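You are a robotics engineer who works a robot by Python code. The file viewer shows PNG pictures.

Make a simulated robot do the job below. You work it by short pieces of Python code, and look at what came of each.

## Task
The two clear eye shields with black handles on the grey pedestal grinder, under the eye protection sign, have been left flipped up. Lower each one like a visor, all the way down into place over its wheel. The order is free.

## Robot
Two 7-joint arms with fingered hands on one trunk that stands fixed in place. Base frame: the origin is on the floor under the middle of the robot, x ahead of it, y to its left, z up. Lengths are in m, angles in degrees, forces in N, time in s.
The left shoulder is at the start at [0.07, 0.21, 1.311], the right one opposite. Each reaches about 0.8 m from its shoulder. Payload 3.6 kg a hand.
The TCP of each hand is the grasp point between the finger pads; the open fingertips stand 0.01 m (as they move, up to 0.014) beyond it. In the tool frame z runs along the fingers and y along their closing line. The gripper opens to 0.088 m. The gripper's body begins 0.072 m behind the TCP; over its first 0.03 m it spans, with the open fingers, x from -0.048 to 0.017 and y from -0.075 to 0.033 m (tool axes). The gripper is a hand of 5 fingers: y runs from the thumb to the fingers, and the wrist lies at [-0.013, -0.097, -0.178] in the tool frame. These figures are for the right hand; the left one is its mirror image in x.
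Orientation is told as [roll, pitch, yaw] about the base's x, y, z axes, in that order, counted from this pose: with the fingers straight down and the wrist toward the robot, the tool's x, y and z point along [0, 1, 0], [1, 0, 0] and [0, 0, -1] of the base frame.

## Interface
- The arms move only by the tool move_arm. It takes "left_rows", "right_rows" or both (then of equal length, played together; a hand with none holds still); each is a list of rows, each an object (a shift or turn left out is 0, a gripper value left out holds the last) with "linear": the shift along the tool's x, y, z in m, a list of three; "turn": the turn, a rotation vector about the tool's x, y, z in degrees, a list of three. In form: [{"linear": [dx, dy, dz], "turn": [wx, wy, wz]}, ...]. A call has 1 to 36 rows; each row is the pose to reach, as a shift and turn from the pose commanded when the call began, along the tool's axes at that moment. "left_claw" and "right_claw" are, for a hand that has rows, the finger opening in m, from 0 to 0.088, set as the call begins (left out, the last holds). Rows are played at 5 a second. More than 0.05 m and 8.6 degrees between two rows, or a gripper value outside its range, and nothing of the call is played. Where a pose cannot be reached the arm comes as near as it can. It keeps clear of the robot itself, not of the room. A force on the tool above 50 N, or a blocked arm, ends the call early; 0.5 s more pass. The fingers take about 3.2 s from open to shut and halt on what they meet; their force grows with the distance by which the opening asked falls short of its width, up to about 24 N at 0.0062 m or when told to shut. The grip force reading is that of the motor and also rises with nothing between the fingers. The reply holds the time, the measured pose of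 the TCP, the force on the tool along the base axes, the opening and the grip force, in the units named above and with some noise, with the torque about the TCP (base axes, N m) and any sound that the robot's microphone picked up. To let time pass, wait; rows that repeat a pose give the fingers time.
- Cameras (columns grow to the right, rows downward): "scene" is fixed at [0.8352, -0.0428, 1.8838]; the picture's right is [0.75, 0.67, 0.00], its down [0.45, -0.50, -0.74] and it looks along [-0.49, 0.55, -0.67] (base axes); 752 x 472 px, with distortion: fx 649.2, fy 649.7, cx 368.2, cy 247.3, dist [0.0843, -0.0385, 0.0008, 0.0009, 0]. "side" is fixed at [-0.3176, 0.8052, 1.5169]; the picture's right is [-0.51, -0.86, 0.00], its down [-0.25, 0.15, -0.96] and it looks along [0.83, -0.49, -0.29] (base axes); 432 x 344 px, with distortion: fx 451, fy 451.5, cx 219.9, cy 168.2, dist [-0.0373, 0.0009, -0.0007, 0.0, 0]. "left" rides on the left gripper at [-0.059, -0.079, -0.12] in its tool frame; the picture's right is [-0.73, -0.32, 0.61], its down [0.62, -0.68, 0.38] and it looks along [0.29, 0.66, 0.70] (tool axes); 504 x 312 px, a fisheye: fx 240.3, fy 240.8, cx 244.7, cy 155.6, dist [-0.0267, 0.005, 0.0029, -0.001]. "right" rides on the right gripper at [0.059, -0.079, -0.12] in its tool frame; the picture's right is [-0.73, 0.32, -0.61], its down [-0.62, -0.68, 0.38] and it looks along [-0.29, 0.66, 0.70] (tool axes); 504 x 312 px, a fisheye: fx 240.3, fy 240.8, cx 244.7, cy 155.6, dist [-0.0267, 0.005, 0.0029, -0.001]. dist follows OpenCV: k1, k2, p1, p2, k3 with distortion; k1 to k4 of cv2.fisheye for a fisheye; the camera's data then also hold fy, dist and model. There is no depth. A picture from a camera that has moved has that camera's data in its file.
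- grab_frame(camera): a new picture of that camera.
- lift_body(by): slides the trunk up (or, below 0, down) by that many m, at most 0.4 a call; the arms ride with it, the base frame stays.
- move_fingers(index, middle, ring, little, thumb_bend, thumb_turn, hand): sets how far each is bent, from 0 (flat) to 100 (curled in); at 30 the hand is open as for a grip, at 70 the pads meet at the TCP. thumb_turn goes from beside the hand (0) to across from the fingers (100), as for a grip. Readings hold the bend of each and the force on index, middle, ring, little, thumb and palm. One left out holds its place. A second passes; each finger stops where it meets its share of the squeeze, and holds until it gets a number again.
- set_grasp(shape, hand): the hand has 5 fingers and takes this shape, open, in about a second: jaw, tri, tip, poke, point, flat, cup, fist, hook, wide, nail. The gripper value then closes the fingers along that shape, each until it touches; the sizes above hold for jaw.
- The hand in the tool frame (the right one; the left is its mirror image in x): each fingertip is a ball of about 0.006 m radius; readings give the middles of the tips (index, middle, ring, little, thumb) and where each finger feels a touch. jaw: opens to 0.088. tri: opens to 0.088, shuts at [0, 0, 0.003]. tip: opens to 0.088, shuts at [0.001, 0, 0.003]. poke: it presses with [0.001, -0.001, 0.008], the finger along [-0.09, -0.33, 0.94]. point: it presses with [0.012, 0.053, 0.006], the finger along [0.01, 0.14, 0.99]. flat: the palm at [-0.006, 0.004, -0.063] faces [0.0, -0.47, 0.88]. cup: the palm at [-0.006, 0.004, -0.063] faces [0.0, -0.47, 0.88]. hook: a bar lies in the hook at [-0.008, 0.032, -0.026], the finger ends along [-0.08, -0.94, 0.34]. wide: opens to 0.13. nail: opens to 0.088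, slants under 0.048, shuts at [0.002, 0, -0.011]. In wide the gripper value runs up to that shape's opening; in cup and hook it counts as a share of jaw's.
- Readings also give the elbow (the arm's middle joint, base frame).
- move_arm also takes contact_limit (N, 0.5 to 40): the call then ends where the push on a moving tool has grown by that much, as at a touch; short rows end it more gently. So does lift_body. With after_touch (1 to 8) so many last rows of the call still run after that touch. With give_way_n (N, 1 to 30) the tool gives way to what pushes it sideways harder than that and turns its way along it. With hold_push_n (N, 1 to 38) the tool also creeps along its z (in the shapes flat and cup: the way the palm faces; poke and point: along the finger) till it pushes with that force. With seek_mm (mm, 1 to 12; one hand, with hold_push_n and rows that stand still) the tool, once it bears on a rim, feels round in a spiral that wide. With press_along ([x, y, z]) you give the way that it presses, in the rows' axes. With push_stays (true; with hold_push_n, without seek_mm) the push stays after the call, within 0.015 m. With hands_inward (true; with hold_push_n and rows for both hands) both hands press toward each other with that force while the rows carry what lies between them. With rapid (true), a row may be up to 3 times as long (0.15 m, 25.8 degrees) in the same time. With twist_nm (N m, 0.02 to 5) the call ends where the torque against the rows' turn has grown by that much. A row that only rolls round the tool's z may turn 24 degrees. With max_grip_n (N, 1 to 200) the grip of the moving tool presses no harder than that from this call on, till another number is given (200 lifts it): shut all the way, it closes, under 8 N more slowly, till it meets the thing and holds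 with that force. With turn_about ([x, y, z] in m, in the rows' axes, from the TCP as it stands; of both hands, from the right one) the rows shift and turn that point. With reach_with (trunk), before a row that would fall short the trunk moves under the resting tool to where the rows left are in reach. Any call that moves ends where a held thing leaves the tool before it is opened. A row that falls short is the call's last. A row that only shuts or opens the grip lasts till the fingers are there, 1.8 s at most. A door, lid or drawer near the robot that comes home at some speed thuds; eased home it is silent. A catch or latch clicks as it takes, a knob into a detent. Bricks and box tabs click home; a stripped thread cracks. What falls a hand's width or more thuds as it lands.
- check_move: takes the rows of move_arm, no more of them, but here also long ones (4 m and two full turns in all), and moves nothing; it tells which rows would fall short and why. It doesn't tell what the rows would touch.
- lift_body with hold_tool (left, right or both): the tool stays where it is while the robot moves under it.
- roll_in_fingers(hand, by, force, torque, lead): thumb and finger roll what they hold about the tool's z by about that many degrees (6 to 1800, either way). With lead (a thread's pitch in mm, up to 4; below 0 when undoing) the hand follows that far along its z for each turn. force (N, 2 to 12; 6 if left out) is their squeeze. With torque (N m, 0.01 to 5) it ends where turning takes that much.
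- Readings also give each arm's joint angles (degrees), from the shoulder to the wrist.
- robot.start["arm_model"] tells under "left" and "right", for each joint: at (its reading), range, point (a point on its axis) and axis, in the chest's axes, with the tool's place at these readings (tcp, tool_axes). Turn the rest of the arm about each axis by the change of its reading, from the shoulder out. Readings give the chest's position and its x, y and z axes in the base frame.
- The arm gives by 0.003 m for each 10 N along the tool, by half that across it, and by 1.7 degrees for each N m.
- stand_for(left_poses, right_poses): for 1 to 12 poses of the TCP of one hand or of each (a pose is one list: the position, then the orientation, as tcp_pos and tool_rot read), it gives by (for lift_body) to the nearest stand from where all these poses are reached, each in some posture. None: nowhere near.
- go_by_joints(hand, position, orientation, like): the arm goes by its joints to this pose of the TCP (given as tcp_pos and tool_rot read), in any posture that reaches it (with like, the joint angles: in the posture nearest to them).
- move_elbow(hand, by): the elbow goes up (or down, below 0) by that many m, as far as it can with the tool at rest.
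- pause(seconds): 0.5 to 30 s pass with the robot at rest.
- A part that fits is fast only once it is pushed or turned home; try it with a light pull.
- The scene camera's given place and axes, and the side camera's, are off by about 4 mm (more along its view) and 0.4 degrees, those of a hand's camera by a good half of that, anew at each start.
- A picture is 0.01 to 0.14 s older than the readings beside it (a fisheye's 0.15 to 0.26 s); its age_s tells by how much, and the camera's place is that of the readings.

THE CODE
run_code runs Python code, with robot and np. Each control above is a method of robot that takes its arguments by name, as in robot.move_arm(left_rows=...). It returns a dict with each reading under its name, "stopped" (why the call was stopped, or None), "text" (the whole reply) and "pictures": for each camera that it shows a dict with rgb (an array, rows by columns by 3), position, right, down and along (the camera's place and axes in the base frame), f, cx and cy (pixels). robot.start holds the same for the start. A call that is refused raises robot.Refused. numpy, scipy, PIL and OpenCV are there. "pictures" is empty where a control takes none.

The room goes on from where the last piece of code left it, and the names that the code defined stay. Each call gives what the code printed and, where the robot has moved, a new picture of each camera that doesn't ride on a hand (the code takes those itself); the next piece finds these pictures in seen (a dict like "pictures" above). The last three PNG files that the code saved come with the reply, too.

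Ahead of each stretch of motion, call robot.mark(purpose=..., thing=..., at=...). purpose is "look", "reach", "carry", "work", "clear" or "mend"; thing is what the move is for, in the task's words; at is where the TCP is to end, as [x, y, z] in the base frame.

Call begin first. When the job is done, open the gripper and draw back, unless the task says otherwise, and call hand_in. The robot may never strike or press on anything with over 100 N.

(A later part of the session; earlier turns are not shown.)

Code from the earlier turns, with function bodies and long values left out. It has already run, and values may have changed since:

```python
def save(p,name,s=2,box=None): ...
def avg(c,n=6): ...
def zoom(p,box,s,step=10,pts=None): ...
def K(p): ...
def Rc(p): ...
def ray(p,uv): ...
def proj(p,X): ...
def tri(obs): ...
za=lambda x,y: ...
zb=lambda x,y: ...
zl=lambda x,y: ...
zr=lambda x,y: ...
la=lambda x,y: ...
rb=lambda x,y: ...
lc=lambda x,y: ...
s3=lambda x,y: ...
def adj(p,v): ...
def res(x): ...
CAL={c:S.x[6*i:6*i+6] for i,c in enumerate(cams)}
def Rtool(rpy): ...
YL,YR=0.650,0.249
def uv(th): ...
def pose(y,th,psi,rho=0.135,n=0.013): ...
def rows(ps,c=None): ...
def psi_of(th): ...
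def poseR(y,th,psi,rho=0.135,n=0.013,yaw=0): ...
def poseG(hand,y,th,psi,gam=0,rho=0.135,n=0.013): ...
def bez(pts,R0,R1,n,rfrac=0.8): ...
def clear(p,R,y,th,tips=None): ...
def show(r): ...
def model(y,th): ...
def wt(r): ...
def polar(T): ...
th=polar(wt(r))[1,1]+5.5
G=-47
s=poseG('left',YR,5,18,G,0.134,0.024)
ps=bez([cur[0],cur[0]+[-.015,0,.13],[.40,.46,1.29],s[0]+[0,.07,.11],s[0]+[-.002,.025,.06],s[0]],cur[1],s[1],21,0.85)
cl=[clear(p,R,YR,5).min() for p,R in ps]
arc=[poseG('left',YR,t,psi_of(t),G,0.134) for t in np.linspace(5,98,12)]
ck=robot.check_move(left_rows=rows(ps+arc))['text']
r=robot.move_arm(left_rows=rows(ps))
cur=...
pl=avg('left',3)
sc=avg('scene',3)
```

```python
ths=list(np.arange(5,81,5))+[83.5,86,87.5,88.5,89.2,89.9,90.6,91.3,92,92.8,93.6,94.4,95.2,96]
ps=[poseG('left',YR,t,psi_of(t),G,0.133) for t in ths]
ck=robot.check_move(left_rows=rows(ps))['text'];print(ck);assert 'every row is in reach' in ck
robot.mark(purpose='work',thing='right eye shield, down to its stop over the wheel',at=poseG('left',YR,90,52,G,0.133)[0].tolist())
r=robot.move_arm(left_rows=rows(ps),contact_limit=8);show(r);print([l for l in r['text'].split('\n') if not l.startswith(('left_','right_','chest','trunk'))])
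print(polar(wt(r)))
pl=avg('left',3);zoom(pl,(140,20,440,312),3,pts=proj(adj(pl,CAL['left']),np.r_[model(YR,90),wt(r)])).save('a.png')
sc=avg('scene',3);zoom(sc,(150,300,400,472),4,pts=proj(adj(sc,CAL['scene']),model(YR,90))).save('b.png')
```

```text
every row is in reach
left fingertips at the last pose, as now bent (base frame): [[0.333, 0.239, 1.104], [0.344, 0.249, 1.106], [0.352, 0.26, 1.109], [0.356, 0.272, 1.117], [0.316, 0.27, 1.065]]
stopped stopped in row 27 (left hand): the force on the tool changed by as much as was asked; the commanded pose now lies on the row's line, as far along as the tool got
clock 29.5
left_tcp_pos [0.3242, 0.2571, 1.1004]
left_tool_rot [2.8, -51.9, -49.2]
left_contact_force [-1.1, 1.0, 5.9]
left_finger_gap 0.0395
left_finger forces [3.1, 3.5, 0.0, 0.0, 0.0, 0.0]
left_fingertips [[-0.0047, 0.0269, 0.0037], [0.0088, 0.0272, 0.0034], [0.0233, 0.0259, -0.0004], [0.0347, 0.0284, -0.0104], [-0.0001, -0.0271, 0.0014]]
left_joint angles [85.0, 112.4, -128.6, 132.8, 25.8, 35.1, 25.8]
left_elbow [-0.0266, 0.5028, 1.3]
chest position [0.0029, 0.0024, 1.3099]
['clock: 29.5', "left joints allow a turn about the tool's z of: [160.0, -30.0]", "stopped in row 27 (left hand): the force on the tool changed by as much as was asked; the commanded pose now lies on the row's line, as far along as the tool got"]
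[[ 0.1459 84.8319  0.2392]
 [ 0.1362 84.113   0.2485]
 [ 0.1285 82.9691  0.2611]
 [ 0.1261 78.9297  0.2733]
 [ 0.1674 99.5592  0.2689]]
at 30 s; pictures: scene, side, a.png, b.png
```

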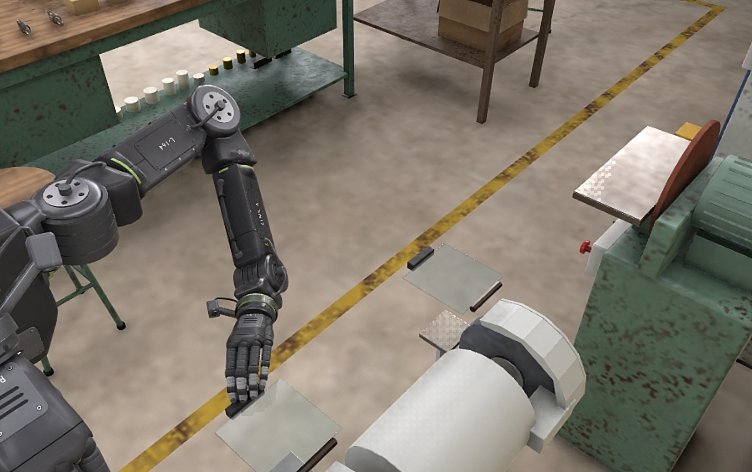

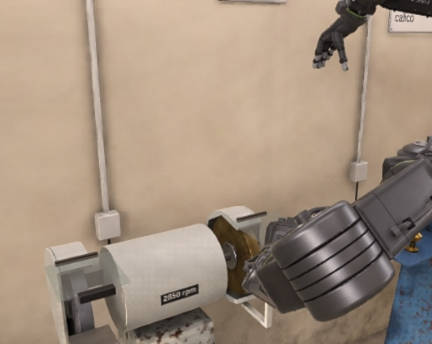

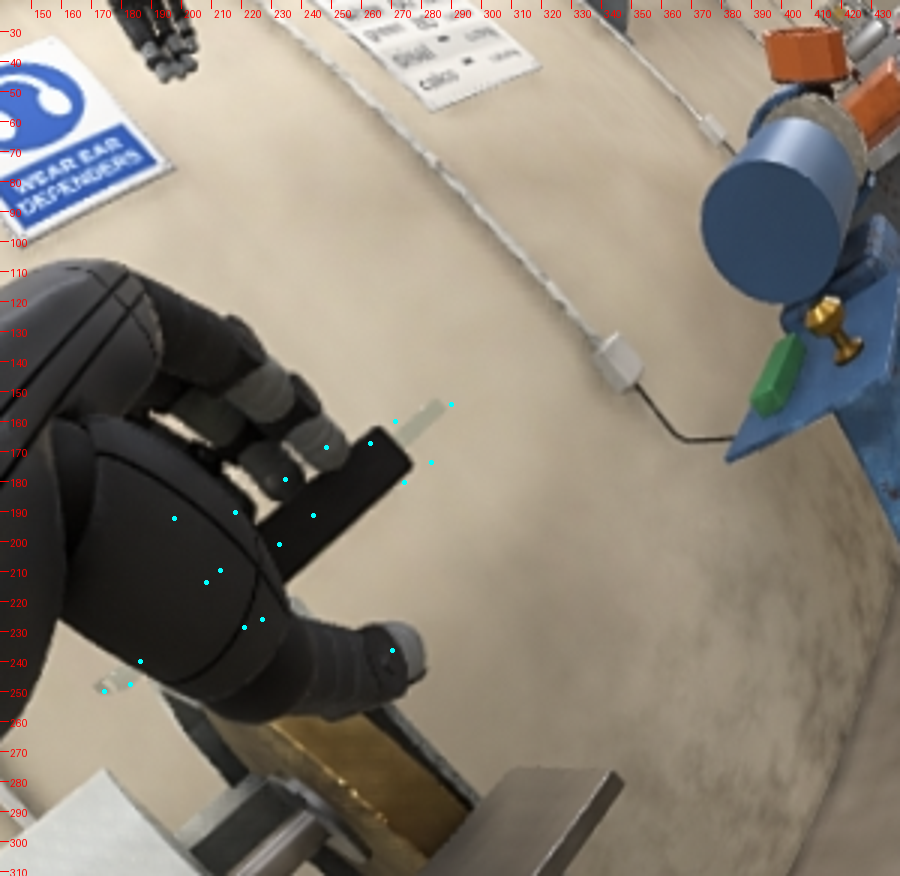

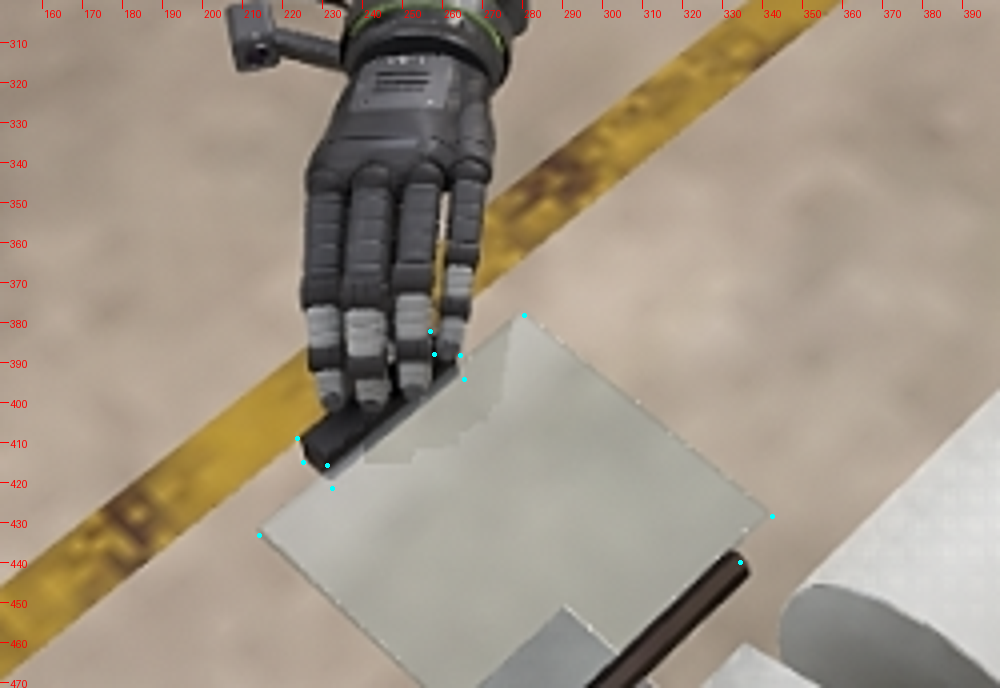

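```python
cur=poseG('left',YR,91.3,psi_of(91.3),G,0.133)
end=np.array([0.32,0.36,1.29])
ps=bez([cur[0],cur[0]+[-.01,.015,.10],end],cur[1],cur[1],11)
print(np.round([clear(p,R,YR,90).min() for p,R in ps],3))
ck=robot.check_move(left_rows=rows(ps))['text'];print(ck);assert 'every row is in reach' in ck
robot.mark(purpose='clear',thing='eye shields',at=end.tolist())
r=robot.move_arm(left_rows=rows(ps),left_claw=0.088);cur=ps[-1];show(r);print([l for l in r['text'].split('\n') if not l.startswith(('left_','right_','chest','trunk'))])
M=np.r_[model(YL,90),model(YR,90)]
sc=avg('scene',3);zoom(sc,(190,220,540,472),3,pts=proj(adj(sc,CAL['scene']),M)).save('a.png')
sd=avg('side',3);zoom(sd,(20,170,350,344),4,pts=proj(adj(sd,CAL['side']),M)).save('b.png')
```

```text
[0.002 0.014 0.015 0.03  0.055 0.084 0.112 0.134 0.153 0.166 0.17 ]
every row is in reach
left fingertips at the last pose, as now bent (base frame): [[0.325, 0.338, 1.311], [0.336, 0.347, 1.312], [0.343, 0.359, 1.314], [0.347, 0.372, 1.323], [0.306, 0.368, 1.271]]
stopped None
clock 32.3
left_tcp_pos [0.3153, 0.3545, 1.2943]
left_tool_rot [3.3, -51.2, -49.6]
left_contact_force [-0.7, -0.3, -0.1]
left_finger_gap 0.0829
left_finger forces [0.0, 0.0, 0.0, 0.0, 0.0, 0.0]
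left_fingertips [[-0.0048, 0.0502, 0.0018], [0.0089, 0.0505, 0.0033], [0.0228, 0.0499, 0.0009], [0.0358, 0.0481, -0.0151], [-0.0001, -0.05, 0.0013]]
left_joint angles [65.6, 132.1, -76.1, 127.0, 18.6, 52.0, 72.3]
left_elbow [-0.0925, 0.4567, 1.3943]
chest position [0.0032, 0.0028, 1.3098]
['clock: 32.3', "left joints allow a turn about the tool's z of: [60.0, -50.0]"]
at 32 s; pictures: scene, side, a.png, b.png
```

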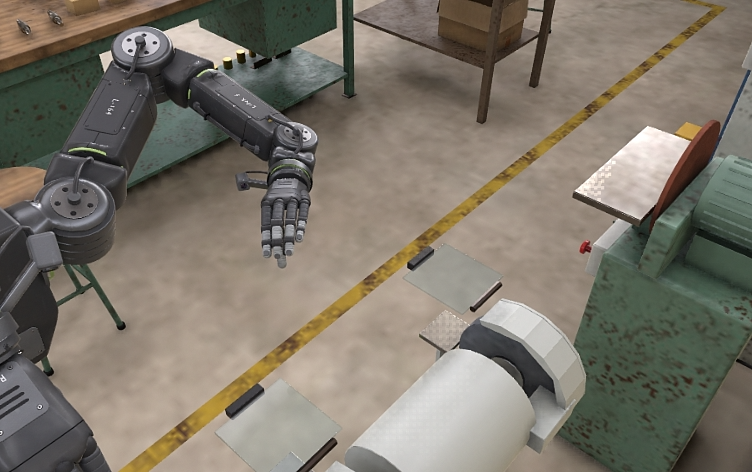

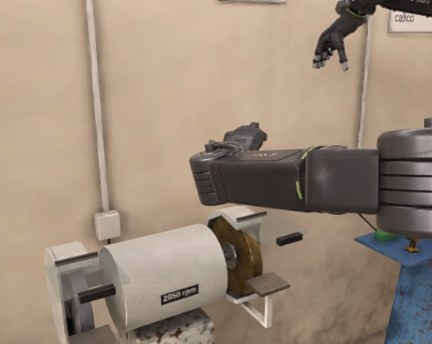

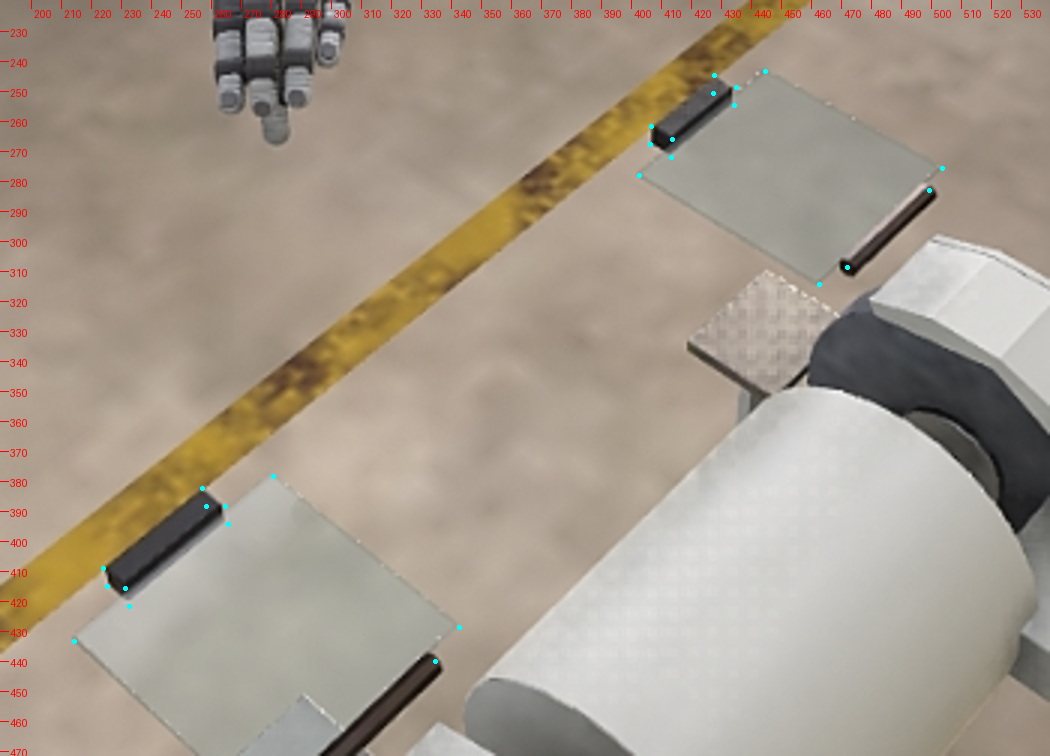

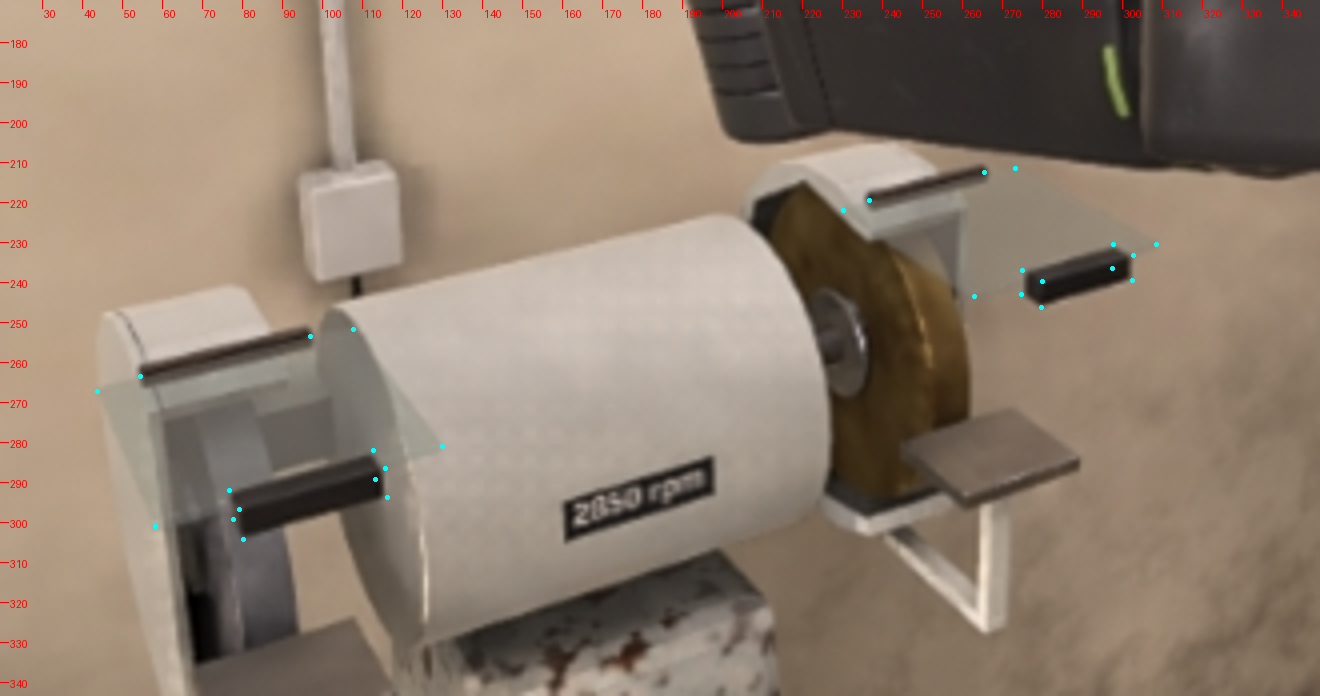

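Request:
hand_in()

```text
Handed in.
```

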